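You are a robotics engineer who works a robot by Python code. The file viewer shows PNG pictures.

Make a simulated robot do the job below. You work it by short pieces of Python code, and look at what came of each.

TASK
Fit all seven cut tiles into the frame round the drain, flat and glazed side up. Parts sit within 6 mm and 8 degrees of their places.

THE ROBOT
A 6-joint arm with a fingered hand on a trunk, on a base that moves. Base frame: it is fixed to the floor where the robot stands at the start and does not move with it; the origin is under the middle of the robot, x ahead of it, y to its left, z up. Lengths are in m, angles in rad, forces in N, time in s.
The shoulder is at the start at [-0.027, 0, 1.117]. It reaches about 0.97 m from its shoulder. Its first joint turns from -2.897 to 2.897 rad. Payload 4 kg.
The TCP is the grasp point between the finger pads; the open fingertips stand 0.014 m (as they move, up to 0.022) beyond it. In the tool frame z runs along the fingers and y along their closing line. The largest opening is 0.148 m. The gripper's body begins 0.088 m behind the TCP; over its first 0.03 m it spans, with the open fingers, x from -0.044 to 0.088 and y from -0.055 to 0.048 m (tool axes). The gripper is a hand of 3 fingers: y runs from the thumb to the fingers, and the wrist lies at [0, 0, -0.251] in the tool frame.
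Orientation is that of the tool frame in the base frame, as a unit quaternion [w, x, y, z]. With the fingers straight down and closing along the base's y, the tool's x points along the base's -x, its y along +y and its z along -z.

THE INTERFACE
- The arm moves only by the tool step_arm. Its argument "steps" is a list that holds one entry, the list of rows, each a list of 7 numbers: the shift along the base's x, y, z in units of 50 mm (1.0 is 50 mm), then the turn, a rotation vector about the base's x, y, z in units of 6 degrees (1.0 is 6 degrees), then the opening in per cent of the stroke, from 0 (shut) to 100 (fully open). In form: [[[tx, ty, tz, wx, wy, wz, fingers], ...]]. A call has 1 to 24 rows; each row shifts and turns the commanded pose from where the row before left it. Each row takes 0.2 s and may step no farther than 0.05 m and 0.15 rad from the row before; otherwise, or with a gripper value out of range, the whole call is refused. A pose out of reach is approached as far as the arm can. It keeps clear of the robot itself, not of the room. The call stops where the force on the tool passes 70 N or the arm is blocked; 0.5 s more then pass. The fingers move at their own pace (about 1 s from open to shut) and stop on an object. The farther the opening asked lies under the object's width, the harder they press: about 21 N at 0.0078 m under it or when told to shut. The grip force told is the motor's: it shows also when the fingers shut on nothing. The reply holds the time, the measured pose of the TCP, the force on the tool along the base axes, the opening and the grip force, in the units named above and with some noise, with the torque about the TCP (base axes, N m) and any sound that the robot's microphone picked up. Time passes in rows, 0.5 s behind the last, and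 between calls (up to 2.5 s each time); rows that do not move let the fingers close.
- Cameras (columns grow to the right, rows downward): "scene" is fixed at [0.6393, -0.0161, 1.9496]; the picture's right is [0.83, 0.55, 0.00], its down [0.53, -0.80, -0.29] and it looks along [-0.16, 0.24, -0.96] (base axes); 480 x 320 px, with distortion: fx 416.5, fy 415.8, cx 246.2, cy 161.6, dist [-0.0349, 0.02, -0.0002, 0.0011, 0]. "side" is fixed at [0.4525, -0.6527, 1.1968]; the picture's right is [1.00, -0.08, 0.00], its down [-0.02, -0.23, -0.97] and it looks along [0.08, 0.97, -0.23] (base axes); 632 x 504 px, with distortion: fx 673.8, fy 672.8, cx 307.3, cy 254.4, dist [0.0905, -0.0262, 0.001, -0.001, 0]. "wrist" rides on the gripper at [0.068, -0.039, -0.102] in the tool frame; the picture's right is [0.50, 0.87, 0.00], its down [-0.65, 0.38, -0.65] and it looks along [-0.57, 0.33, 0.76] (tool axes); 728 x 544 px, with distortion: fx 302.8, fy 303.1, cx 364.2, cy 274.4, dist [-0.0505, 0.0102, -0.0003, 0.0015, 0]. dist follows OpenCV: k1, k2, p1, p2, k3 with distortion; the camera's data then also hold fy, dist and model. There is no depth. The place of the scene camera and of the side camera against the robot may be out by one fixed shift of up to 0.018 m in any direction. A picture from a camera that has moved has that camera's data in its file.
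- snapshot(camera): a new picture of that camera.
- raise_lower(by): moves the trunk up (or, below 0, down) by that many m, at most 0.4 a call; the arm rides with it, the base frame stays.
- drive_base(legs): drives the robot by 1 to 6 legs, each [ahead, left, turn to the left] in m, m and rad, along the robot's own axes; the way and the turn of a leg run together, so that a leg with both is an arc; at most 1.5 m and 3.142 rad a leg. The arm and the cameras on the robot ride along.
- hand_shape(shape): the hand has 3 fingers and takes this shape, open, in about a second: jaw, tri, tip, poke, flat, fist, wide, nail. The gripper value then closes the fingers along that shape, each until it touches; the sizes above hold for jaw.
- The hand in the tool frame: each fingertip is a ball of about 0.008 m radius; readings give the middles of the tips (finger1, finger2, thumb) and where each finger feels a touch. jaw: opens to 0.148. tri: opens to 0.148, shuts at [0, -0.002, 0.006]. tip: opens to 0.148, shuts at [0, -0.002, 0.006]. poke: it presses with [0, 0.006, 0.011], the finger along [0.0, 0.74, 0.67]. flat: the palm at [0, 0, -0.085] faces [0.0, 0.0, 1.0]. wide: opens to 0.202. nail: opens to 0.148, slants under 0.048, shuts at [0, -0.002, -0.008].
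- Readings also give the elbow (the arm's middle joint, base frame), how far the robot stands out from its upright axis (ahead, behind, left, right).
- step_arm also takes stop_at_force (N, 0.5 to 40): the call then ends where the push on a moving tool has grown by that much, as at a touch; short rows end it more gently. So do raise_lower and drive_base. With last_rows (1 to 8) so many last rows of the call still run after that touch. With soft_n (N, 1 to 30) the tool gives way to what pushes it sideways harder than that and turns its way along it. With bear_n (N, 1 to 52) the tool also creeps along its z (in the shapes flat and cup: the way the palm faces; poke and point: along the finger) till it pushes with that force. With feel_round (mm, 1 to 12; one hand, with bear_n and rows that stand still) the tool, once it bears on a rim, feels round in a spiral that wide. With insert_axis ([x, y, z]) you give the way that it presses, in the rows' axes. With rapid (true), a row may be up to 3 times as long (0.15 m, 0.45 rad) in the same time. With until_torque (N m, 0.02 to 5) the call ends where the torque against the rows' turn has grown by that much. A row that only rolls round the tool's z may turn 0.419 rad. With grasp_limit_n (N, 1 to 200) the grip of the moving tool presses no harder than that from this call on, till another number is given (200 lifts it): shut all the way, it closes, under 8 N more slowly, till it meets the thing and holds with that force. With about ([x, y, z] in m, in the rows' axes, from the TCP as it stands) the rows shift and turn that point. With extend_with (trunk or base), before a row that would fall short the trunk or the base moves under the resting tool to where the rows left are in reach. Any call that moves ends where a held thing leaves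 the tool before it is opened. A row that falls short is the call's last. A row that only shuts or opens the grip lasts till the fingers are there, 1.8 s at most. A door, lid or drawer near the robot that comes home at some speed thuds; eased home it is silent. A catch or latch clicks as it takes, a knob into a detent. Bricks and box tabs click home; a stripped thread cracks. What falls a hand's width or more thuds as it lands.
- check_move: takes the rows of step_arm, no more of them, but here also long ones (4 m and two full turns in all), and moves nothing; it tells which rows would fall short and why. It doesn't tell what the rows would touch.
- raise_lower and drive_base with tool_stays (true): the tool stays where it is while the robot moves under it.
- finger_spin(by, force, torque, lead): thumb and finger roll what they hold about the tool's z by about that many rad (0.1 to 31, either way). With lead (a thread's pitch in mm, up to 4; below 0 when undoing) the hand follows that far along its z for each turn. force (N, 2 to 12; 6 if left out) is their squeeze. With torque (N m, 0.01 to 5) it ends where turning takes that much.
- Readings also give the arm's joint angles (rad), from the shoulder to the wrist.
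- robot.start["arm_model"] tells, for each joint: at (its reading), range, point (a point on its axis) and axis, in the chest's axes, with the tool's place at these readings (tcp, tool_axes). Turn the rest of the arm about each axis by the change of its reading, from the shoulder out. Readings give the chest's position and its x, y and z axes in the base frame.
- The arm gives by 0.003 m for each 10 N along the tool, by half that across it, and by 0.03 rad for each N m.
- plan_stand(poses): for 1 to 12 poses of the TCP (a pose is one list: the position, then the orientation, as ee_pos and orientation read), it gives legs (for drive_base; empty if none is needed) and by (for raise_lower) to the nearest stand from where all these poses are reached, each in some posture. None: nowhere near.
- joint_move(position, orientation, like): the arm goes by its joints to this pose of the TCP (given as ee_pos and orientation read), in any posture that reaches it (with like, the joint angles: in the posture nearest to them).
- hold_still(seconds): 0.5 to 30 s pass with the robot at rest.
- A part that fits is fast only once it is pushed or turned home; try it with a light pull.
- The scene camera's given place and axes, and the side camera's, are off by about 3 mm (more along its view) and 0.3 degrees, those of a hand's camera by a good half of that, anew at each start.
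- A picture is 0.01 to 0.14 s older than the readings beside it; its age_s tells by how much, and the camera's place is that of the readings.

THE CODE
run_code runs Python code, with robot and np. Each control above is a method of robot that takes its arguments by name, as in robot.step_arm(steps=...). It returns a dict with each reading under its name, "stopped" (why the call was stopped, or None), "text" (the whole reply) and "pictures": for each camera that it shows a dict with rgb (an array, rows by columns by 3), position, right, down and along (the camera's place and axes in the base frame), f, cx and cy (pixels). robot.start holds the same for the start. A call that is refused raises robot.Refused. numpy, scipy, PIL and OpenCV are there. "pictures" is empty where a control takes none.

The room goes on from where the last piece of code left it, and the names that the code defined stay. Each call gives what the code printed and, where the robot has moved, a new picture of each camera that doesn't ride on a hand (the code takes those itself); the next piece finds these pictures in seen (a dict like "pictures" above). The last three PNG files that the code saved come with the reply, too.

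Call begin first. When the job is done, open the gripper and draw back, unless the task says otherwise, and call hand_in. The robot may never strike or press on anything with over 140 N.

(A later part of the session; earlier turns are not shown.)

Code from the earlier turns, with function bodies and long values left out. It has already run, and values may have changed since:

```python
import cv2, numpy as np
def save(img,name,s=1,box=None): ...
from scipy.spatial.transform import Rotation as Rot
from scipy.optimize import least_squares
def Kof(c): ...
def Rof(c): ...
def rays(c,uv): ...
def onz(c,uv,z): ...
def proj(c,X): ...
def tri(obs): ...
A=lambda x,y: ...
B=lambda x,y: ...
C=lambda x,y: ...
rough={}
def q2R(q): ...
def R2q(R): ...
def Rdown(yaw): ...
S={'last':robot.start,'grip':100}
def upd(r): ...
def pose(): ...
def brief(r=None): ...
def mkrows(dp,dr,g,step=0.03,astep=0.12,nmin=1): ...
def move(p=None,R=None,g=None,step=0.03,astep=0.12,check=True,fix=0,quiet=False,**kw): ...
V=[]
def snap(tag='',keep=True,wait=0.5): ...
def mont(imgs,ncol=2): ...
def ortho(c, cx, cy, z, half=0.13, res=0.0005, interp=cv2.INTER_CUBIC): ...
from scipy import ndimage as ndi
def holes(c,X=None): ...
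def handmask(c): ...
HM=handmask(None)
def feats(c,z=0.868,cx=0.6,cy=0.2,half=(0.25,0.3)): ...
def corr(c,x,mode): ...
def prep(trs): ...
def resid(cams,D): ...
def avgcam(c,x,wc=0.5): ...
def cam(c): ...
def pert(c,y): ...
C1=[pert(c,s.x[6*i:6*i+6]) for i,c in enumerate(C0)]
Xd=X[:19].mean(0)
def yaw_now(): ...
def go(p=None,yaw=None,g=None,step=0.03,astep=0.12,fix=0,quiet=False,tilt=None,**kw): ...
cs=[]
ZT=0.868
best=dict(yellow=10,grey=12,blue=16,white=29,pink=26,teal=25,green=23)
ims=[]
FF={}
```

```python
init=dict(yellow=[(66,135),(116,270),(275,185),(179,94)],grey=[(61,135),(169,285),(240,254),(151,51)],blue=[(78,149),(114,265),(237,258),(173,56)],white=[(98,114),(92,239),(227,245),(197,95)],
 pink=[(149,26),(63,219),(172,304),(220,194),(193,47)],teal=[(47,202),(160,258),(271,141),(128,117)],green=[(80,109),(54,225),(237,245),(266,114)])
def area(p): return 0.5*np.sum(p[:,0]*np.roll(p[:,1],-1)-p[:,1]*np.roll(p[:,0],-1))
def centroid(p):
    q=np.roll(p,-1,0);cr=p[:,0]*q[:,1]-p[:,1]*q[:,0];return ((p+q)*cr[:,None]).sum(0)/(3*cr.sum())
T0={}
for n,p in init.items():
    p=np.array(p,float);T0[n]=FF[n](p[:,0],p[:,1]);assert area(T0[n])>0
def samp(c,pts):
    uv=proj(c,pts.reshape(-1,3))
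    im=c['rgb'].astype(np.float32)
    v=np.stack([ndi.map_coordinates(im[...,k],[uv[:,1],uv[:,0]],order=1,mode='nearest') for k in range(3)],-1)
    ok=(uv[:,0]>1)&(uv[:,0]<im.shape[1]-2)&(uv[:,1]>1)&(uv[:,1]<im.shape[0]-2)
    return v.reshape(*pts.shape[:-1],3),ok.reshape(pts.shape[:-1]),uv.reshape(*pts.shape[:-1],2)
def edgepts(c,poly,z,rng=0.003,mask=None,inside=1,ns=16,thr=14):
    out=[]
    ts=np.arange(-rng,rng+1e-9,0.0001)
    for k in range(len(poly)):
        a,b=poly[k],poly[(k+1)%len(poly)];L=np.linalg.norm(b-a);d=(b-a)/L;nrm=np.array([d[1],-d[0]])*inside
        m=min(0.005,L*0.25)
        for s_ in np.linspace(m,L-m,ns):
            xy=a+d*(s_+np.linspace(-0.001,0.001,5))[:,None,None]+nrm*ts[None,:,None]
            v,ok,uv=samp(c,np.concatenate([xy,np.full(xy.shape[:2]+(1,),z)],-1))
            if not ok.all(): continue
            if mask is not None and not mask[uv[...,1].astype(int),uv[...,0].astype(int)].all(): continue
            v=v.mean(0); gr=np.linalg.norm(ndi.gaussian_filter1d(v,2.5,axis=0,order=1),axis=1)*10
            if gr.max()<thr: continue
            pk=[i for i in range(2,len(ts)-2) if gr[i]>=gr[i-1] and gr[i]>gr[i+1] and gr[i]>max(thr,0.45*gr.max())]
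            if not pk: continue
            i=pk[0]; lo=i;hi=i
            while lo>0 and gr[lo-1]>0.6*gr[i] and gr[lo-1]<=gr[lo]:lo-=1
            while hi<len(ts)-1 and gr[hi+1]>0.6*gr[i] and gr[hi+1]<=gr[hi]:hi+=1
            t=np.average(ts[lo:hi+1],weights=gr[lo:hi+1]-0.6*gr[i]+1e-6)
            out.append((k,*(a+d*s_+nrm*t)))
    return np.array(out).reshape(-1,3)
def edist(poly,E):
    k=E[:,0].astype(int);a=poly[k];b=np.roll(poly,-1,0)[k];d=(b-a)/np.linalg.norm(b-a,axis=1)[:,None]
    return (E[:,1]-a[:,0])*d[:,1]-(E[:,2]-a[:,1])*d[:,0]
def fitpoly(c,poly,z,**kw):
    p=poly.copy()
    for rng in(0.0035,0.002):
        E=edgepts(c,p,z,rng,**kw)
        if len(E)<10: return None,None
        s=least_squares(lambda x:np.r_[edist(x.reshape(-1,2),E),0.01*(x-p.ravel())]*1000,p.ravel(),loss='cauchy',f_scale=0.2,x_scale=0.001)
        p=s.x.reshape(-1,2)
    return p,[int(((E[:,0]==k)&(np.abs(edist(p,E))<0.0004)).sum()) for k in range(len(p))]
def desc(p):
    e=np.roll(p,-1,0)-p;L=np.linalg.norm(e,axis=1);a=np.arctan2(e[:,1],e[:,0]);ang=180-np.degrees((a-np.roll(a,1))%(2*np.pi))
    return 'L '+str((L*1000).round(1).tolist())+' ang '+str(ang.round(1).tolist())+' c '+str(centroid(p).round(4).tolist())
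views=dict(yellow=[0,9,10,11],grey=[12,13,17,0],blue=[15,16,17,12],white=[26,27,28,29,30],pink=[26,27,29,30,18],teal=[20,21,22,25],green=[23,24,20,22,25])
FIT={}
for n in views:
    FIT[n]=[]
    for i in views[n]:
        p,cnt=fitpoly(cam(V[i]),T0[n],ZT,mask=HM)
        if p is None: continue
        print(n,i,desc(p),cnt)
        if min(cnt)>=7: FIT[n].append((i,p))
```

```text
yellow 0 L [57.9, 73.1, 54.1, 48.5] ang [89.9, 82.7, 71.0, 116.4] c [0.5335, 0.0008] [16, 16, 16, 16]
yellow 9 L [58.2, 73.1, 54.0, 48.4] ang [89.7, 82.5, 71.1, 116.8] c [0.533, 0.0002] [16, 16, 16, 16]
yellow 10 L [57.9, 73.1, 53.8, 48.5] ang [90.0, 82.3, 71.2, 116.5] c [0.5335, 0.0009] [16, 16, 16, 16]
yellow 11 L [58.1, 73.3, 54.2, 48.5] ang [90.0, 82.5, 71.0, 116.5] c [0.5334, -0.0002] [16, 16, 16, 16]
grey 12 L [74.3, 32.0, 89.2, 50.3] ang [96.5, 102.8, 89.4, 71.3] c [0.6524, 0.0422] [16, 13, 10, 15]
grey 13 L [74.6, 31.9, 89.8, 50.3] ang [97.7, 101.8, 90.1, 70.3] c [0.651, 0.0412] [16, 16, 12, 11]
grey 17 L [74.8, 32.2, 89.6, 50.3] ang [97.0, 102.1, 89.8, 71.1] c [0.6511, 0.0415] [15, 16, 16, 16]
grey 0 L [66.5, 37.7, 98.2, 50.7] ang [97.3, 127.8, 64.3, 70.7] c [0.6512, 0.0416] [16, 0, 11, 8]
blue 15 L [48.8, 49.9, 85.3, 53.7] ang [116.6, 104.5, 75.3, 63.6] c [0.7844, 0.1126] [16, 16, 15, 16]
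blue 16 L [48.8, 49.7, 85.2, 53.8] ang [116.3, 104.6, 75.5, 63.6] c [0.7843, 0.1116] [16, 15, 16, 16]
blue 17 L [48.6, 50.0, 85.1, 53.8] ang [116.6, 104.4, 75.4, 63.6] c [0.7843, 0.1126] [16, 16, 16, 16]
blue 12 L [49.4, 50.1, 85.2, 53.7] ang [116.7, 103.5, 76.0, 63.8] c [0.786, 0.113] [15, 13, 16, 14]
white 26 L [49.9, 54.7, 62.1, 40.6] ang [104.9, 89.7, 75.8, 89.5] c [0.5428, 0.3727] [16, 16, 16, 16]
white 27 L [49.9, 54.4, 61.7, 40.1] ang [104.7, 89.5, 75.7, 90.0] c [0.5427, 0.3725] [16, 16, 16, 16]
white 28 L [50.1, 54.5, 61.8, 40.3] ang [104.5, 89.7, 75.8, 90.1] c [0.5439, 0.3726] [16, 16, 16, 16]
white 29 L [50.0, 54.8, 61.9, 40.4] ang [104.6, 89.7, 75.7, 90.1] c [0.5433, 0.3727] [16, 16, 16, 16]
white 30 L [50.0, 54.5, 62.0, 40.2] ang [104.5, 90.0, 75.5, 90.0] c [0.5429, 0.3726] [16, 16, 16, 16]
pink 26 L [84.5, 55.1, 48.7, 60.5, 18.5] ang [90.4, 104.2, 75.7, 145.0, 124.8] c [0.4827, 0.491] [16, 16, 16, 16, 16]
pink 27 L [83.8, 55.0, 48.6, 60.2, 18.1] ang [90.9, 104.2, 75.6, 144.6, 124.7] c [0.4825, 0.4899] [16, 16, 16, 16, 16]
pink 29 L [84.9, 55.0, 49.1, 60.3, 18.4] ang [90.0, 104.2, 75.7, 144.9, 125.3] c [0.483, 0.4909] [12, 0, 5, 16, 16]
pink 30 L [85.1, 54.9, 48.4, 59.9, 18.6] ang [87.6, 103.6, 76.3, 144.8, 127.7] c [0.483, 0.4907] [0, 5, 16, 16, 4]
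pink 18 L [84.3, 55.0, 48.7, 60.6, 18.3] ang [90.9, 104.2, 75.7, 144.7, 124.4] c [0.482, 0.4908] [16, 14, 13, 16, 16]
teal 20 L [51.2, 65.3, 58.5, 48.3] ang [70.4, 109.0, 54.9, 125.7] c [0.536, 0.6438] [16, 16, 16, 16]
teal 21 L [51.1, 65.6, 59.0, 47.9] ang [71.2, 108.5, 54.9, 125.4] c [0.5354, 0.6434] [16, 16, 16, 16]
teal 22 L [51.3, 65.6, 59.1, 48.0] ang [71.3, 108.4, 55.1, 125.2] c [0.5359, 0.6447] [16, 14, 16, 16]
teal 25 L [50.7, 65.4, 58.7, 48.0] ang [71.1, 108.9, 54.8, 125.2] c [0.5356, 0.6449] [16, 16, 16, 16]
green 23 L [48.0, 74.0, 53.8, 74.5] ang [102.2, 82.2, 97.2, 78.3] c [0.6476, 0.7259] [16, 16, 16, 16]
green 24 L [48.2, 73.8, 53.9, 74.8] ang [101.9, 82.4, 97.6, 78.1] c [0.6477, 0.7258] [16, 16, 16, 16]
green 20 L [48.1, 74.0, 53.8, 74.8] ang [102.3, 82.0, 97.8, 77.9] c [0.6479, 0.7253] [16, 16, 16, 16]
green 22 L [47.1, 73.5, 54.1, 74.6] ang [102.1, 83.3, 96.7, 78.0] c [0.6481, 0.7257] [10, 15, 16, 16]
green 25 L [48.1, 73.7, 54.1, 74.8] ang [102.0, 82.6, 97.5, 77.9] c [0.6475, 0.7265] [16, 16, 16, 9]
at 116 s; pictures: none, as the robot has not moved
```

```python
TILE={}
for n in FIT:
    ps=[p for i,p in FIT[n]]
    cs_=np.array([centroid(p) for p in ps])
    TILE[n]=np.median([p-c for p,c in zip(ps,cs_)],0)+cs_.mean(0)
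    print(n,desc(TILE[n]),round(area(TILE[n])*1e6))
im,f,g=ortho(C1[0],0.555,0.195,Xd[2],0.13,0.0004)
dr0=f(np.array([203,223,342,321]),np.array([282,399,378,260]))
fr0=f(np.array([48,111,552,489]),np.array([185,552,474,107]))
drs=[];frs=[]
for i in range(9):
    p,cnt=fitpoly(C1[i],dr0,Xd[2],mask=HM); print('drain',i,desc(p),cnt); drs.append(p)
Es=[]
for i in range(9):
    E=edgepts(C1[i],fr0,0.8765,0.003,mask=HM,inside=-1,thr=8)
    if len(E): Es.append(E); print(i,[np.round(np.median(edist(fr0,E)[E[:,0]==k])*1000,1) if (E[:,0]==k).any() else None for k in range(4)])
DR=np.median(drs,0)
e=np.roll(DR,-1,0)-DR; print(np.degrees(np.arctan2(e[:,1],e[:,0])))
E=np.vstack(Es)
s=least_squares(lambda x:edist(x.reshape(-1,2),E)*1000,fr0.ravel(),loss='cauchy',f_scale=0.2,x_scale=0.001);FR=s.x.reshape(-1,2)
e=np.roll(FR,-1,0)-FR; print(desc(FR),np.degrees(np.arctan2(e[:,1],e[:,0])))
print(area(FR)*1e6,area(DR)*1e6,sum(area(p) for p in TILE.values())*1e6)
def drawpoly(im,g,p,col,th=1):
    cv2.polylines(im,[np.round(g(p)*16).astype(np.int32)],True,col,th,cv2.LINE_AA,4)
ims=[]
for i in (2,3,6,8):
    im,f,g=ortho(C1[i],0.555,0.195,0.8765,0.12,0.00035);drawpoly(im,g,FR,(255,0,0));ims.append(im)
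save(mont(ims),'a.png')
```

```text
yellow L [58.0, 73.1, 54.0, 48.5] ang [89.9, 82.6, 71.1, 116.5] c [0.5333, 0.0004] 3275
grey L [74.7, 32.1, 89.6, 50.4] ang [97.1, 102.2, 89.8, 70.9] c [0.6515, 0.0417] 3307
blue L [48.8, 49.9, 85.2, 53.7] ang [116.5, 104.4, 75.5, 63.6] c [0.7847, 0.1124] 3230
white L [50.0, 54.5, 61.9, 40.3] ang [104.5, 89.8, 75.7, 90.0] c [0.5431, 0.3726] 2611
pink L [84.3, 55.0, 48.7, 60.4, 18.3] ang [90.5, 104.2, 75.7, 144.7, 124.8] c [0.4824, 0.4906] 3994
teal L [51.1, 65.5, 58.9, 48.0] ang [71.0, 108.7, 54.9, 125.4] c [0.5357, 0.6442] 2738
green L [48.0, 73.8, 53.9, 74.8] ang [102.0, 82.4, 97.6, 78.0] c [0.6478, 0.7258] 3728
drain 0 L [47.8, 47.7, 47.9, 47.9] ang [90.0, 90.1, 90.1, 89.8] c [0.5533, 0.2162] [16, 16, 16, 16]
drain 1 L [47.8, 47.8, 47.9, 47.8] ang [90.1, 89.9, 90.0, 89.9] c [0.5532, 0.2163] [16, 16, 16, 16]
drain 2 L [47.8, 47.9, 47.8, 47.8] ang [90.2, 89.8, 90.0, 89.9] c [0.5532, 0.2164] [16, 16, 16, 16]
drain 3 L [47.7, 47.9, 47.8, 47.6] ang [90.2, 89.9, 89.8, 90.1] c [0.5533, 0.2161] [16, 16, 16, 16]
drain 4 L [47.8, 47.9, 47.8, 47.8] ang [90.2, 89.8, 90.1, 89.9] c [0.5532, 0.216] [16, 16, 16, 16]
drain 5 L [47.8, 47.8, 47.8, 47.8] ang [89.9, 90.1, 89.9, 90.1] c [0.5532, 0.2165] [16, 16, 16, 16]
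drain 6 L [48.0, 47.6, 47.8, 47.7] ang [89.7, 90.1, 90.0, 90.2] c [0.5533, 0.2165] [16, 16, 16, 16]
drain 7 L [47.6, 48.0, 48.0, 47.8] ang [90.5, 90.0, 89.8, 89.7] c [0.5534, 0.2163] [16, 16, 16, 16]
drain 8 L [47.8, 47.8, 47.9, 47.8] ang [89.9, 90.2, 89.9, 90.1] c [0.5533, 0.2166] [16, 16, 16, 16]
0 [np.float64(2.3), np.float64(-0.7), np.float64(0.3), np.float64(2.5)]
1 [np.float64(2.4), np.float64(-0.6), np.float64(0.2), np.float64(2.6)]
2 [np.float64(2.5), np.float64(-0.7), np.float64(0.3), np.float64(2.5)]
3 [np.float64(2.2), np.float64(-0.7), np.float64(-0.1), np.float64(1.7)]
4 [np.float64(2.2), np.float64(-0.5), np.float64(0.4), np.float64(2.5)]
5 [np.float64(2.6), np.float64(-0.7), np.float64(0.1), np.float64(2.6)]
6 [np.float64(2.3), np.float64(-0.6), np.float64(0.1), np.float64(2.3)]
7 [np.float64(2.5), np.float64(-0.8), np.float64(0.2), None]
8 [np.float64(2.6), np.float64(-0.6), np.float64(-0.0), np.float64(2.6)]
[-169.91485927  -79.9271481    10.15616732  100.14735206]
L [151.0, 182.0, 150.7, 181.4] ang [90.2, 89.7, 90.0, 90.1] c [0.5543, 0.2062] [-170.15914311  -79.90220421   10.08902055  100.00883548]
27405.852365775252 2288.0897200093646 22882.485528163743
at 116 s; pictures: a.png
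```

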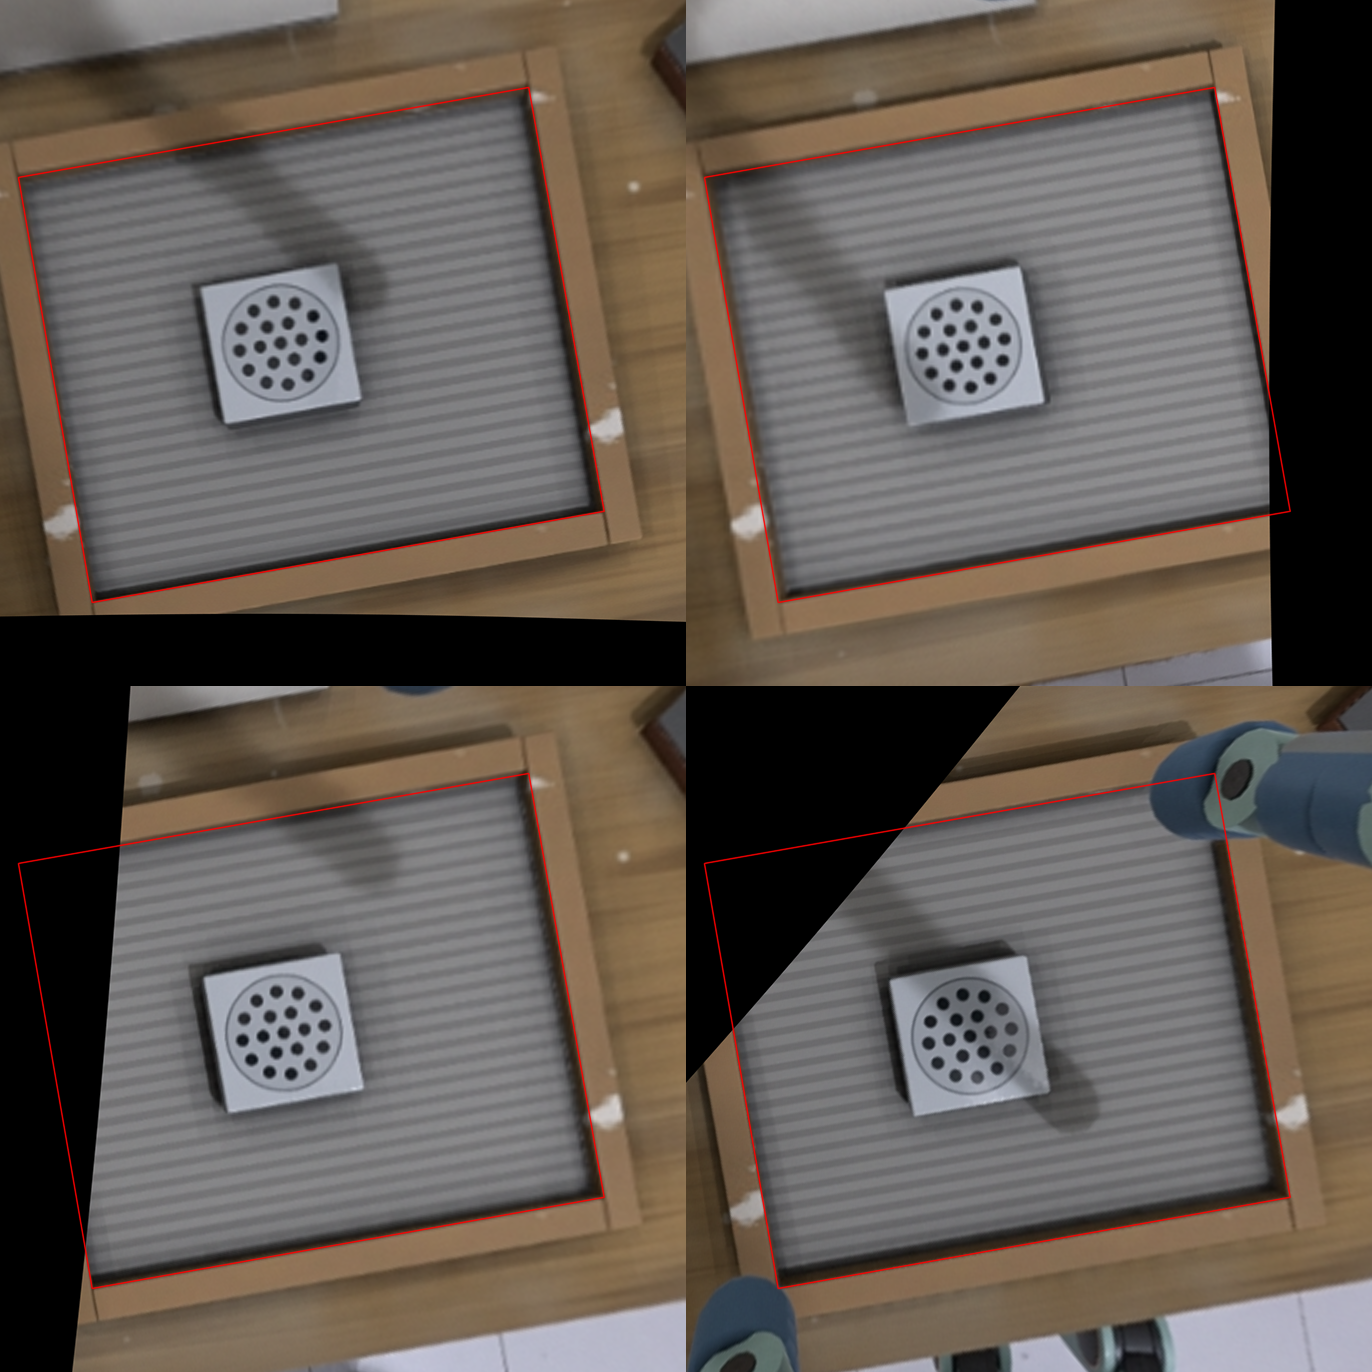

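```python
import itertools
TH=np.radians(10.1)
def R2(a): return np.array([[np.cos(a),-np.sin(a)],[np.sin(a),np.cos(a)]])
SH={n:TILE[n]-centroid(TILE[n]) for n in TILE}
def put(n,x): return SH[n]@R2(x[2]).T+x[:2]
def sep(a,b):
    best=-1
    for p,q in((a,b),(b,a)):
        e=np.roll(p,-1,0)-p;nr=np.c_[e[:,1],-e[:,0]]/np.linalg.norm(e,axis=1)[:,None]
        best=max(best,((q[None]-p[:,None])*nr[:,None]).sum(-1).min(1).max())
    return best
def inside(a,F):
    e=np.roll(F,-1,0)-F;nr=np.c_[-e[:,1],e[:,0]]/np.linalg.norm(e,axis=1)[:,None]
    return ((a[None]-F[:,None])*nr[:,None]).sum(-1).min()
def ang(v): return np.arctan2(v[1],v[0])
def ondrain(n,k,side,gap=0.0018):
    a,b=DR[side],DR[(side+1)%4];d=(b-a)/np.linalg.norm(b-a);nr=np.array([d[1],-d[0]])
    p,q=SH[n][k],SH[n][(k+1)%len(SH[n])];th=ang(-d)-ang(q-p)
    return np.r_[(a+b)/2+nr*gap-R2(th)@((p+q)/2),th]
def incorner(n,k,cn,gap=0.0018):
    a,b,z=FR[cn],FR[(cn+1)%4],FR[cn-1];d=(b-a)/np.linalg.norm(b-a);d2=(z-a)/np.linalg.norm(z-a)
    p,q=SH[n][k],SH[n][(k+1)%len(SH[n])];th=ang(d)-ang(q-p)
    return np.r_[a+(d+d2)*gap-R2(th)@p,th]
res=[]
for sides in itertools.permutations(range(4)):
    L0={n:ondrain(n,k,s_) for (n,k),s_ in zip([('blue',0),('pink',2),('teal',3),('green',0)],sides)}
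    if min(inside(put(n,L0[n]),FR) for n in L0)<-0.003: continue
    for cn in itertools.permutations(range(4),3):
        for wk in(1,3):
            L=dict(L0);L['yellow']=incorner('yellow',0,cn[0]);L['grey']=incorner('grey',2,cn[1]);L['white']=incorner('white',wk,cn[2])
            ps={n:put(n,L[n]) for n in L}
            res.append((min([sep(ps[a],ps[b]) for a,b in itertools.combinations(ps,2)]+[sep(ps[a],DR) for a in ps]),sides,cn,wk,L))
res.sort(key=lambda t:-t[0]);print([(round(t[0]*1000,1),)+t[1:4] for t in res[:5]])
LAY=res[0][4]
COL=dict(yellow=(230,200,40),grey=(90,90,95),blue=(50,80,200),white=(235,235,235),pink=(230,150,180),teal=(40,160,160),green=(60,150,70))
def drawlay(L):
    im,f,g=ortho(C1[0],0.555,0.205,0.8765,0.125,0.00025)
    for n in L:
        p=put(n,L[n]);cv2.fillPoly(im,[np.round(g(p)*16).astype(np.int32)],COL[n],cv2.LINE_AA,4)
        for k in range(len(p)):
            m=(p[k]+p[(k+1)%len(p)])/2;m=m+(L[n][:2]-m)*0.2;cv2.putText(im,str(k),tuple(g(m).astype(int).tolist()),0,0.6,(0,0,0),2)
    drawpoly(im,g,DR,(255,0,0));drawpoly(im,g,FR,(255,0,0));return im,f,g
save(drawlay(LAY)[0],'a.png')
```

```text
[(np.float64(0.9), (1, 0, 3, 2), (2, 3, 1), 3), (np.float64(-11.7), (1, 0, 3, 2), (2, 3, 1), 1), (np.float64(-18.1), (3, 0, 1, 2), (2, 1, 3), 1), (np.float64(-20.6), (1, 0, 3, 2), (1, 3, 2), 1), (np.float64(-20.6), (1, 0, 3, 2), (1, 3, 2), 3)]
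at 116 s; pictures: a.png
```

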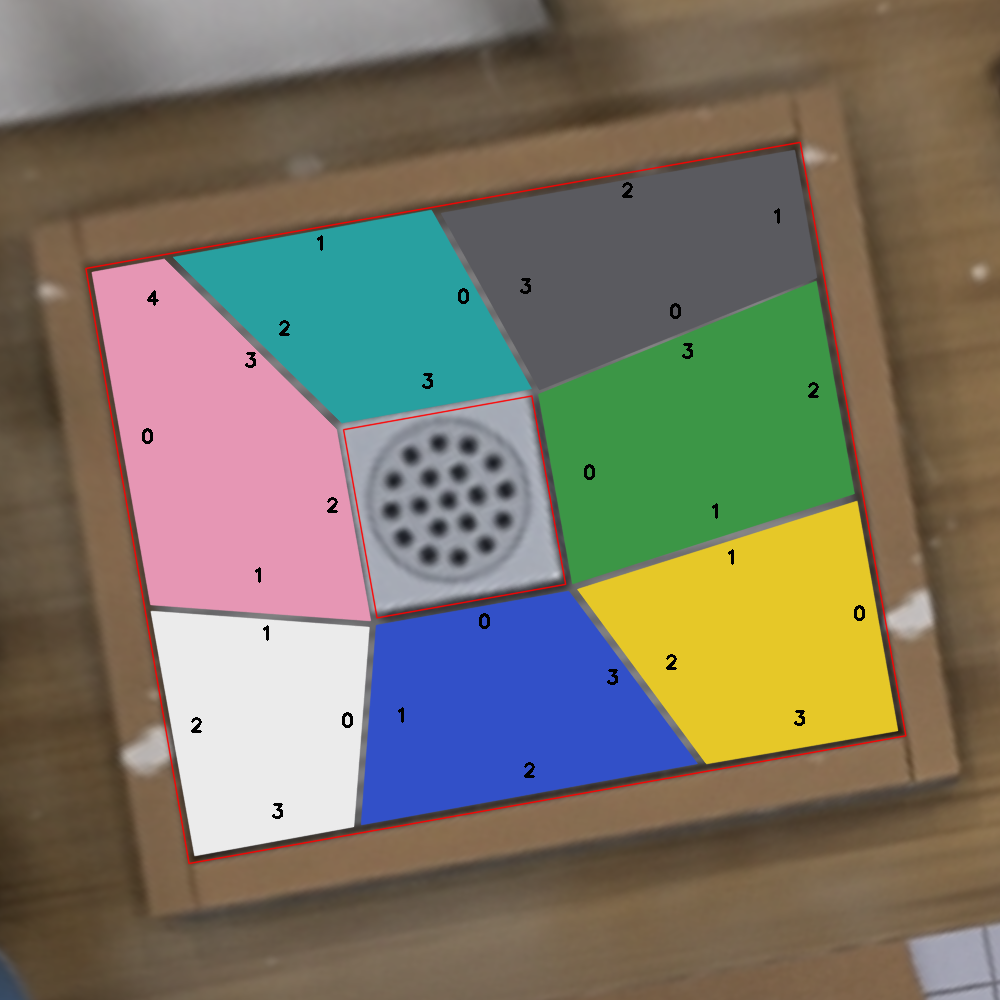

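```python
names=list(SH)
JO=[('pink',3,'teal',2),('teal',0,'grey',3),('grey',0,'green',3),('green',1,'yellow',1),('yellow',2,'blue',3),('blue',1,'white',0),('white',1,'pink',1),
    ('blue',0,'DR',1),('pink',2,'DR',0),('teal',3,'DR',3),('green',0,'DR',2),
    ('pink',0,'FR',0),('white',2,'FR',0),('white',3,'FR',1),('blue',2,'FR',1),('yellow',3,'FR',1),('yellow',0,'FR',2),('green',2,'FR',2),('grey',1,'FR',2),('grey',2,'FR',3),('teal',1,'FR',3),('pink',4,'FR',3)]
def gaps(ps):
    out=[]
    for a,i,b,j in JO:
        if a not in ps or b not in ps: out.append([np.nan,np.nan]);continue
        p=ps[a][[i,(i+1)%len(ps[a])]];q=ps[b][[j,(j+1)%len(ps[b])]];d=(q[1]-q[0])/np.linalg.norm(q[1]-q[0]);nr=np.array([d[1],-d[0]])*(-1 if b=='FR' else 1)
        out.append((p-q[0])@nr)
    return np.array(out)
DC=centroid(DR)
def mkFR(y): return np.array([[y[1],y[3]],[y[0],y[3]],[y[0],y[2]],[y[1],y[2]]])@R2(TH).T+DC
print('measured',((FR-DC)@R2(TH)*1000).round(1).tolist())
def f(x):
    ps={n:put(n,x[3*i:3*i+3]) for i,n in enumerate(names)};ps['DR']=DR;ps['FR']=mkFR(x[21:25])
    return (gaps(ps)-x[25]).ravel()*1000
x0=np.r_[np.concatenate([LAY[n] for n in names]),-0.076,0.075,-0.101,0.081,0.0018]
s=least_squares(f,x0,x_scale=0.001);print((s.x[21:]*1000).round(2),np.abs(s.fun).max())
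LAY={n:s.x[3*i:3*i+3] for i,n in enumerate(names)};FR2=mkFR(s.x[21:25])
for n in names: print(n,LAY[n][:2].round(4),round((np.degrees(LAY[n][2])+180)%360-180,1))
go([0.45,0.0,1.12],-30)
go([0.45,-0.22,1.12],0,g=37)
ims=[]
for shp in('jaw','tip','nail'):
    upd(robot.hand_shape(shape=shp))
    for g_ in ((37,) if shp!='nail' else (37,25)):
        r=upd(robot.step_arm(steps=[[[0,0,0,0,0,0,g_]]*3]));print(shp,g_,r['gripper_width'],r['fingertips'])
        c=robot.snapshot(camera='side')['pictures']['side'];u,v=proj(c,r['ee_pos'])[0].astype(int)
        ims.append(cv2.resize(c['rgb'][max(0,v-150):v+50,u-100:u+100],None,fx=3,fy=3,interpolation=cv2.INTER_CUBIC))
        if shp=='jaw': save(snap(keep=False)['rgb'],'b.png',1.5)
upd(robot.hand_shape(shape='jaw'));S['grip']=100
save(mont(ims),'a.png')
```

```text
measured [[74.9, 80.3], [-76.1, 81.0], [-76.1, -101.0], [74.6, -101.1]]
[ -76.4    76.41 -101.38   81.48    2.16] 0.13747063649708616
yellow [0.5204 0.1402] 169.9
grey [0.6167 0.1712] 76.9
blue [0.5023 0.2041] -97.9
white [0.4989 0.2643] 178.6
pink [0.5656 0.2745] 33.8
teal [0.6015 0.2385] 144.4
green [0.571  0.1552] 23.7
t 119.1 p [0.4492 0.0013 1.1195] ypr [-30.    0.2   0.2] F [0.0, 0.3, -0.5] w 0.1478 gf 0.1 J [1.07, 0.04, 0.0, 1.91, 0.14, 1.14, -2.0] stop None
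t 121.2 p [ 0.4509 -0.221   1.1203] ypr [-0.3 -0.2 -0. ] F [0.1, -0.4, 0.3] w 0.0541 gf 0.0 J [1.31, 0.56, 0.0, 1.18, 0.14, 1.37, -2.73] stop None
jaw 37 0.0529 [[0.0292, 0.0173, 0.0058], [-0.029, 0.0174, 0.0061], [0.0001, -0.0346, 0.0057]]
tip 37 0.0548 [[0.03, 0.0169, 0.0058], [-0.0296, 0.0172, 0.0057], [0.0007, -0.0351, 0.0059]]
nail 37 0.055 [[0.031, 0.0181, -0.0042], [-0.0301, 0.0178, -0.0038], [0.0003, -0.0357, -0.0032]]
nail 25 0.0368 [[0.0227, 0.0135, -0.0084], [-0.0221, 0.013, -0.0071], [-0.0001, -0.0275, -0.008]]
at 134 s; pictures: scene, side, b.png, a.png
```

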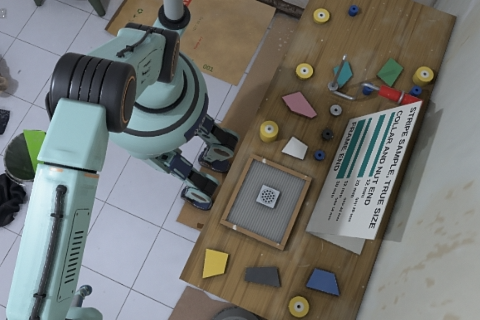

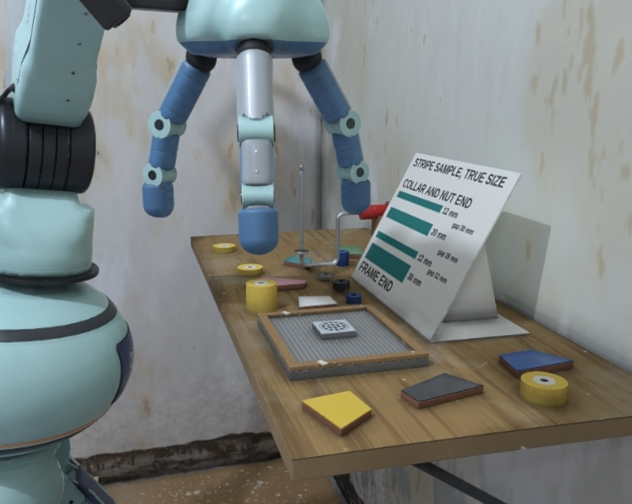

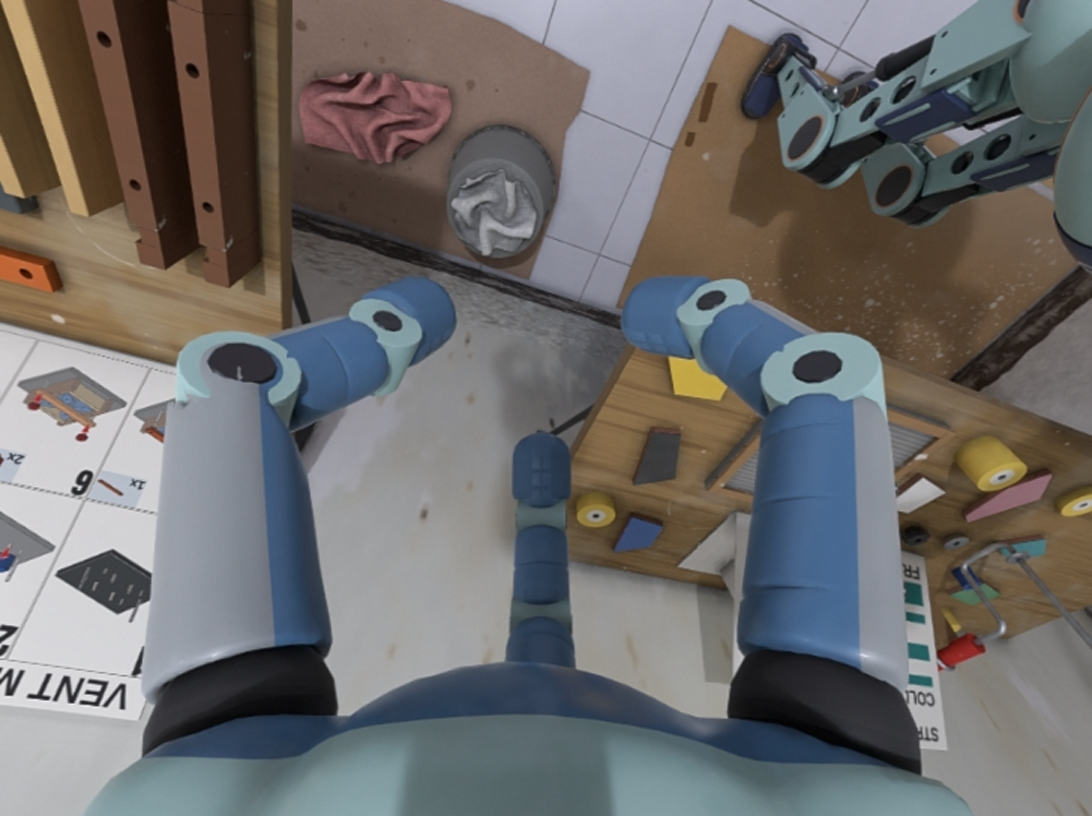

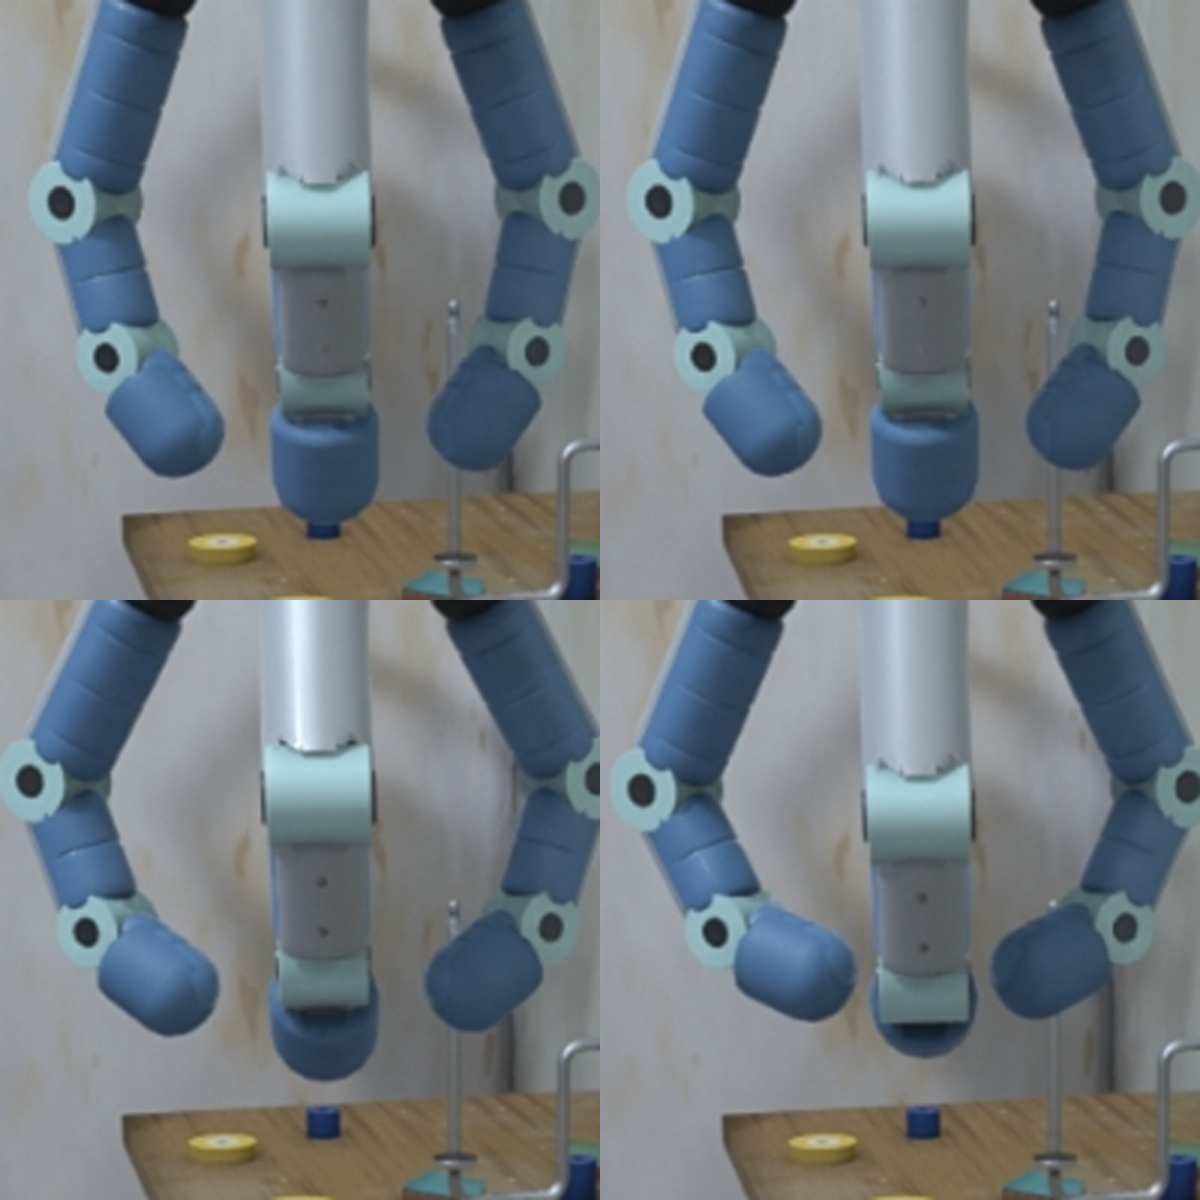

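```python
RB=0.008
FA=np.radians([150,30,270])   # finger1, finger2, thumb directions at yaw 0 (base frame)
def rayhit(p,c,a):
    # distance along direction a from c where a ball of radius RB touches polygon p; edge, distance from its ends, angle to the normal
    d=np.array([np.cos(a),np.sin(a)]);e=np.roll(p,-1,0)-p;L=np.linalg.norm(e,axis=1);t=e/L[:,None];nr=np.c_[t[:,1],-t[:,0]]
    dn=nr@d;r=np.where(dn>1e-6,(((p-c)*nr).sum(1)+RB)/np.maximum(dn,1e-6),9);k=r.argmin()
    s_=(c+d*r[k]-p[k])@t[k]
    return r[k],k,min(s_,L[k]-s_),np.degrees(np.arcsin(t[k]@d))
def graspat(p,yaw):
    c=centroid(p)
    s=least_squares(lambda x:[(rayhit(p,x[:2],a+np.radians(yaw))[0]-x[2])*1000 for a in FA],np.r_[c,0.035],x_scale=0.001)
    h=[rayhit(p,s.x[:2],a+np.radians(yaw)) for a in FA]
    return dict(yaw=yaw,c=s.x[:2],r=s.x[2],edges=[int(k[1]) for k in h],marg=[round(k[2]*1000) for k in h],ang=[round(k[3]) for k in h],off=np.linalg.norm(s.x[:2]-c),cost=s.cost)
GR={}
for n in names:
    GR[n]=[graspat(TILE[n],y) for y in range(0,120,2)]
    print(n)
    ok=[g_ for g_ in GR[n] if len(set(g_['edges']))==3 and min(g_['marg'])>=4 and g_['cost']<1e-3]
    for es in set(tuple(sorted(g_['edges'])) for g_ in ok):
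        sub=sorted([g_ for g_ in ok if tuple(sorted(g_['edges']))==es],key=lambda g_:max(np.abs(g_['ang'])))
        g_=sub[0];print('   yaw',g_['yaw'],'edges',g_['edges'],'ang',g_['ang'],'marg',g_['marg'],'r %.1f off %.1f'%(g_['r']*1000,g_['off']*1000),'range',len(sub)*2)
```

```text
yellow
   yaw 58 edges [1, 0, 2] ang [0, -22, 11] marg [32, 9, 4] r 38.2 off 5.3 range 10
   yaw 90 edges [1, 0, 3] ang [32, 10, -20] marg [18, 23, 4] r 39.1 off 0.6 range 18
   yaw 24 edges [1, 3, 2] ang [-34, 34, -23] marg [8, 4, 23] r 42.2 off 3.0 range 16
grey
   yaw 58 edges [1, 0, 2] ang [5, -37, 35] marg [16, 34, 43] r 32.7 off 19.0 range 26
   yaw 0 edges [0, 3, 2] ang [25, -12, -23] marg [35, 25, 44] r 32.7 off 13.2 range 48
blue
   yaw 48 edges [1, 0, 2] ang [14, -30, 30] marg [23, 8, 32] r 37.1 off 5.4 range 24
   yaw 108 edges [2, 0, 3] ang [-30, 30, -26] marg [26, 14, 23] r 37.1 off 5.5 range 26
white
   yaw 34 edges [1, 0, 2] ang [7, -23, 23] marg [27, 11, 16] r 34.2 off 0.9 range 36
pink
   yaw 84 edges [3, 0, 4] ang [-48, 48, 17] marg [12, 30, 6] r 37.0 off 25.7 range 6
   yaw 14 edges [1, 0, 3] ang [22, -22, 2] marg [20, 35, 5] r 37.7 off 11.7 range 24
   yaw 54 edges [2, 0, 3] ang [-42, 18, 42] marg [14, 16, 26] r 40.9 off 8.0 range 16
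teal
   yaw 38 edges [1, 3, 2] ang [-38, 22, -43] marg [4, 19, 14] r 37.5 off 6.0 range 10
green
   yaw 56 edges [1, 0, 3] ang [32, 10, -32] marg [19, 23, 28] r 38.8 off 7.2 range 36
   yaw 116 edges [2, 1, 3] ang [10, -28, 28] marg [26, 30, 22] r 37.7 off 6.8 range 44
at 134 s; pictures: none, as the robot has not moved
```

```python
def localcam(c,Rt,pt):
    d=dict(c);M=Rt.as_matrix();d['position']=(np.array(c['position'])-pt)@M;d['right'],d['down'],d['along']=Rof(c)@M;return d
def fittile(cs,n,pt,Rt,sz=0.0003,st=0.3,rngs=(0.004,0.0025,0.0015),mask=None,verbose=True):
    # cs: calibrated cameras; pt,Rt: first guess of the pose of the tile's top face
    if isinstance(cs,dict): cs=[cs]
    pt=np.array(pt,float);x=np.zeros(6);poly=SH[n]
    def ps(x): return pt+x[:3],Rot.from_rotvec([x[3],x[4],0])*Rot.from_rotvec([0,0,x[5]])*Rt
    for rng in rngs:
        p,R=ps(x);obs=[]
        for c in cs:
            lc=localcam(c,R,p);E=edgepts(lc,poly,0.0,rng,mask=mask,ns=20)
            if len(E): obs.append((c,E[:,0],R.apply(np.c_[E[:,1:],np.zeros(len(E))])+p-c['position']))
        def rs(x):
            p,R=ps(x);out=[]
            for c,k,d in obs:
                o=R.inv().apply(c['position']-p);dd=R.inv().apply(d);X=o+dd*(-o[2]/dd[:,2])[:,None]
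                out.append(edist(poly,np.c_[k,X[:,:2]])*1000)
            return np.concatenate(out)
        def f(x):
            e=rs(x);sc_=0.25 if rng<0.003 else 0.6
            return np.r_[np.sign(e)*np.sqrt(np.log1p((e/sc_)**2))*0.6,x[2]/sz,np.degrees(x[3:5])/st]
        x=least_squares(f,x,x_scale=[.001]*3+[.01]*3).x
    e=rs(x);k=np.concatenate([o[1] for o in obs]);p,R=ps(x)
    inl=[int(((k==i)&(np.abs(e)<0.4)).sum()) for i in range(len(poly))]
    if verbose: print(n,'pose',p.round(4),'ypr',R.as_euler('zyx',degrees=True).round(1),'inl',inl,'rms',np.sqrt(np.mean(e[np.abs(e)<0.4]**2)).round(2))
    return p,R
def show(c,items,name='a.png',box=(180,60,550,400),s=3):
    im=cv2.resize(c['rgb'][box[1]:box[3],box[0]:box[2]],None,fx=s,fy=s,interpolation=cv2.INTER_CUBIC).copy()
    for pts,col in items:
        q=np.vstack([np.linspace(a,b,8)[:-1] for a,b in zip(pts,np.roll(pts,-1,0))])
        uv=(proj(c,q)-box[:2]+.5)*s-.5
        cv2.polylines(im,[np.round(uv*16).astype(np.int32)],True,col,1,cv2.LINE_AA,4)
    if name: save(im,name)
    return im
def P3(n,p,R): return R.apply(np.c_[SH[n],np.zeros(len(SH[n]))])+p
def Z3(p,z): return np.c_[p,np.full(len(p),z)]
def Rz(a): return Rot.from_euler('z',a,degrees=True)
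def pct(w): return w/0.148*100
for y in (52,54,56,58,60,62,64): g_=graspat(TILE['yellow'],y);print({k:(np.round(v,4).tolist()) for k,v in g_.items()})
G=graspat(TILE['yellow'],-180)
go([0.5,-0.05,1.05],-90,g=100)
go([*G['c'],0.95],-180,g=58)
c=snap('yellow');p,R=fittile(cam(c),'yellow',[*centroid(TILE['yellow']),ZT],Rz(0))
go([*G['c'],0.895],-180,fix=2)
c=snap('yellow');p,R=fittile(cam(c),'yellow',[*centroid(TILE['yellow']),ZT],Rz(0))
show(cam(c),[(P3('yellow',p,R),(255,0,0))])
```

```text
{'yaw': 52, 'c': [0.5365, 0.0057], 'r': 0.0387, 'edges': [1, 0, 2], 'marg': [27, 5, 8], 'ang': [-6, -28, 5], 'off': 0.0062, 'cost': 0.0}
{'yaw': 54, 'c': [0.5366, 0.0053], 'r': 0.0385, 'edges': [1, 0, 2], 'marg': [28, 7, 7], 'ang': [-4, -26, 7], 'off': 0.0059, 'cost': 0.0}
{'yaw': 56, 'c': [0.5367, 0.0049], 'r': 0.0384, 'edges': [1, 0, 2], 'marg': [30, 8, 5], 'ang': [-2, -24, 9], 'off': 0.0056, 'cost': 0.0}
{'yaw': 58, 'c': [0.5368, 0.0045], 'r': 0.0382, 'edges': [1, 0, 2], 'marg': [32, 9, 4], 'ang': [0, -22, 11], 'off': 0.0053, 'cost': 0.0}
{'yaw': 60, 'c': [0.5369, 0.004], 'r': 0.0382, 'edges': [1, 0, 2], 'marg': [34, 11, 3], 'ang': [2, -20, 13], 'off': 0.0051, 'cost': 0.0}
{'yaw': 62, 'c': [0.537, 0.0036], 'r': 0.0381, 'edges': [1, 0, 2], 'marg': [35, 12, 2], 'ang': [4, -18, 15], 'off': 0.0049, 'cost': 0.0}
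{'yaw': 64, 'c': [0.5371, 0.0032], 'r': 0.0382, 'edges': [1, 0, 2], 'marg': [36, 13, 1], 'ang': [6, -16, 17], 'off': 0.0047, 'cost': 0.0}
t 137.4 p [ 0.4992 -0.051   1.0502] ypr [-89.8  -0.1  -0.1] F [-0.1, 0.0, -0.4] w 0.1476 gf 0.0 J [1.04, 0.28, 0.0, 1.78, 0.14, 1.01, -0.94] stop None
t 140.7 p [0.54   0.0052 0.9506] ypr [-1.798e+02  1.000e-01  1.000e-01] F [1.0, -0.8, 0.1] w 0.0854 gf 0.1 J [0.87, 0.4, 0.0, 1.91, 0.16, 0.75, 0.76] stop None
yellow pose [5.339e-01 3.000e-04 8.681e-01] ypr [-0. -0.  0.] inl [20, 20, 20, 20] rms 0.11
t 143.5 p [0.537  0.0037 0.8954] ypr [-179.8   -0.2   -0.3] F [0.6, -0.3, -0.6] w 0.0854 gf 0.0 J [0.86, 0.49, 0.0, 1.95, 0.18, 0.61, 0.73] stop None
yellow pose [ 0.5259 -0.0082  0.868 ] ypr [-17.3   0.   -0. ] inl [2, 12, 0, 0] rms 0.06
at 144 s; pictures: scene, side, a.png
```

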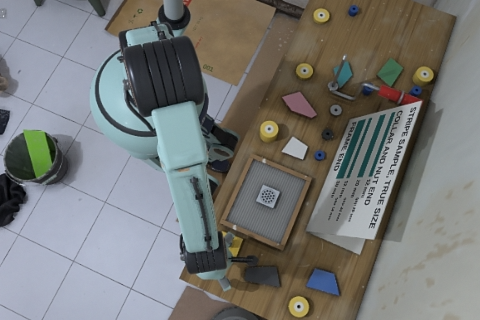

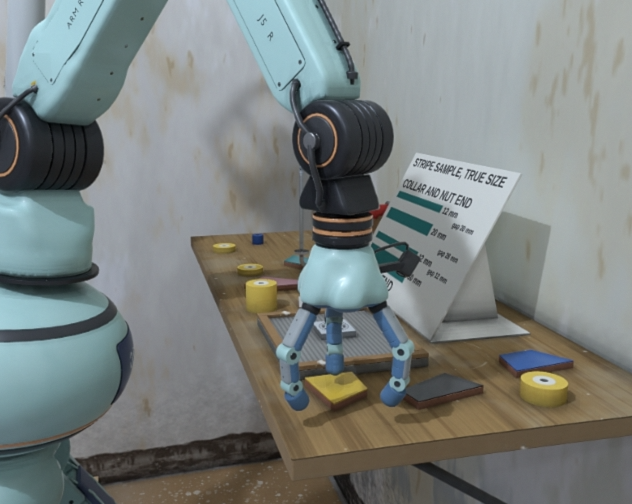

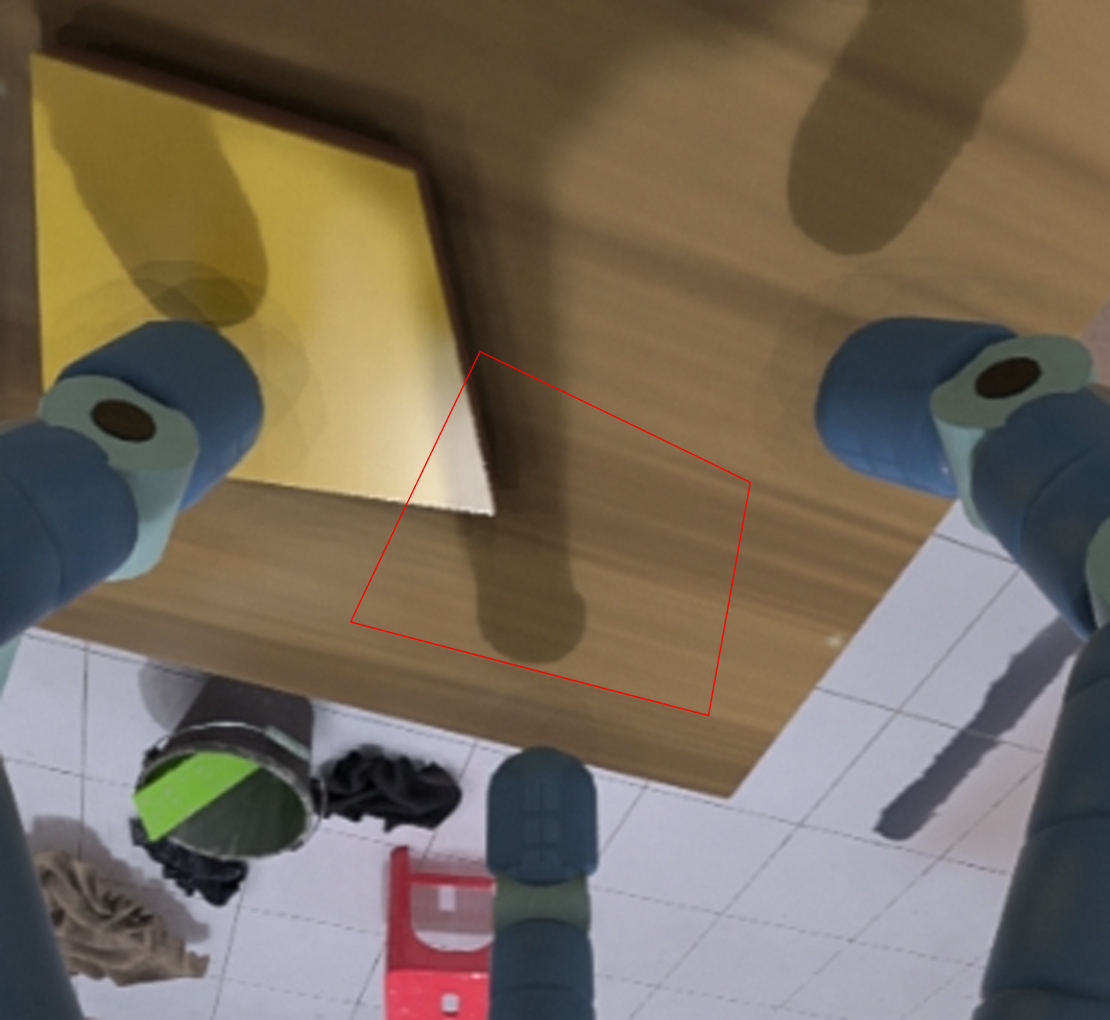

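```python
print(S['last']['text'])
clow=V[-1]
go([0.537,0.01,0.97],-180,step=0.015)
c=snap('yellow2')
ims=[ortho(cam(k),0.55,0.04,ZT,0.09,0.0004)[0] for k in (V[-3],clow,c)]
save(mont(ims,3),'a.png');save(c['rgb'],'b.png',1.5)
```

```text
t: 144.0
ee_pos: [0.5372, 0.0034, 0.8951]
orientation: [0.002, 1.0, 0.002, 0.001]
ft_force: [-0.1, -0.3, -0.5]
mean force: [0.1, 0.36, -0.11]
moment: [0.01, -0.03, -0.02]
gripper_width: 0.0854
gripper_force: 0.0
shape: jaw
fingertips: [[0.044, 0.0251, 0.0056], [-0.0443, 0.0252, 0.0054], [-0.0004, -0.0517, 0.0065]]
joint angles: [0.864, 0.494, 0.0, 1.95, 0.185, 0.609, 0.731]
elbow: [0.3756, 0.1704, 1.4073]
trunk travel left (down, up): [-0.268, 0.049]
robot x, y, heading: [0.1939, 0.3025, 0.181]
stands out: [0.382, 0.283, 0.358, 0.412]
chest position: [0.1419, 0.2906, 1.1225]
chest axes: [[0.9747, 0.1746, -0.1395], [-0.1763, 0.9843, 0.0], [0.1374, 0.0246, 0.9902]]
t 145.5 p [0.5342 0.0119 0.9723] ypr [179.8   0.2  -0.3] F [0.0, -0.7, 0.7] w 0.0854 gf 0.1 J [0.87, 0.34, 0.0, 1.92, 0.14, 0.79, 0.79] stop None
at 146 s; pictures: scene, side, a.png, b.png
```

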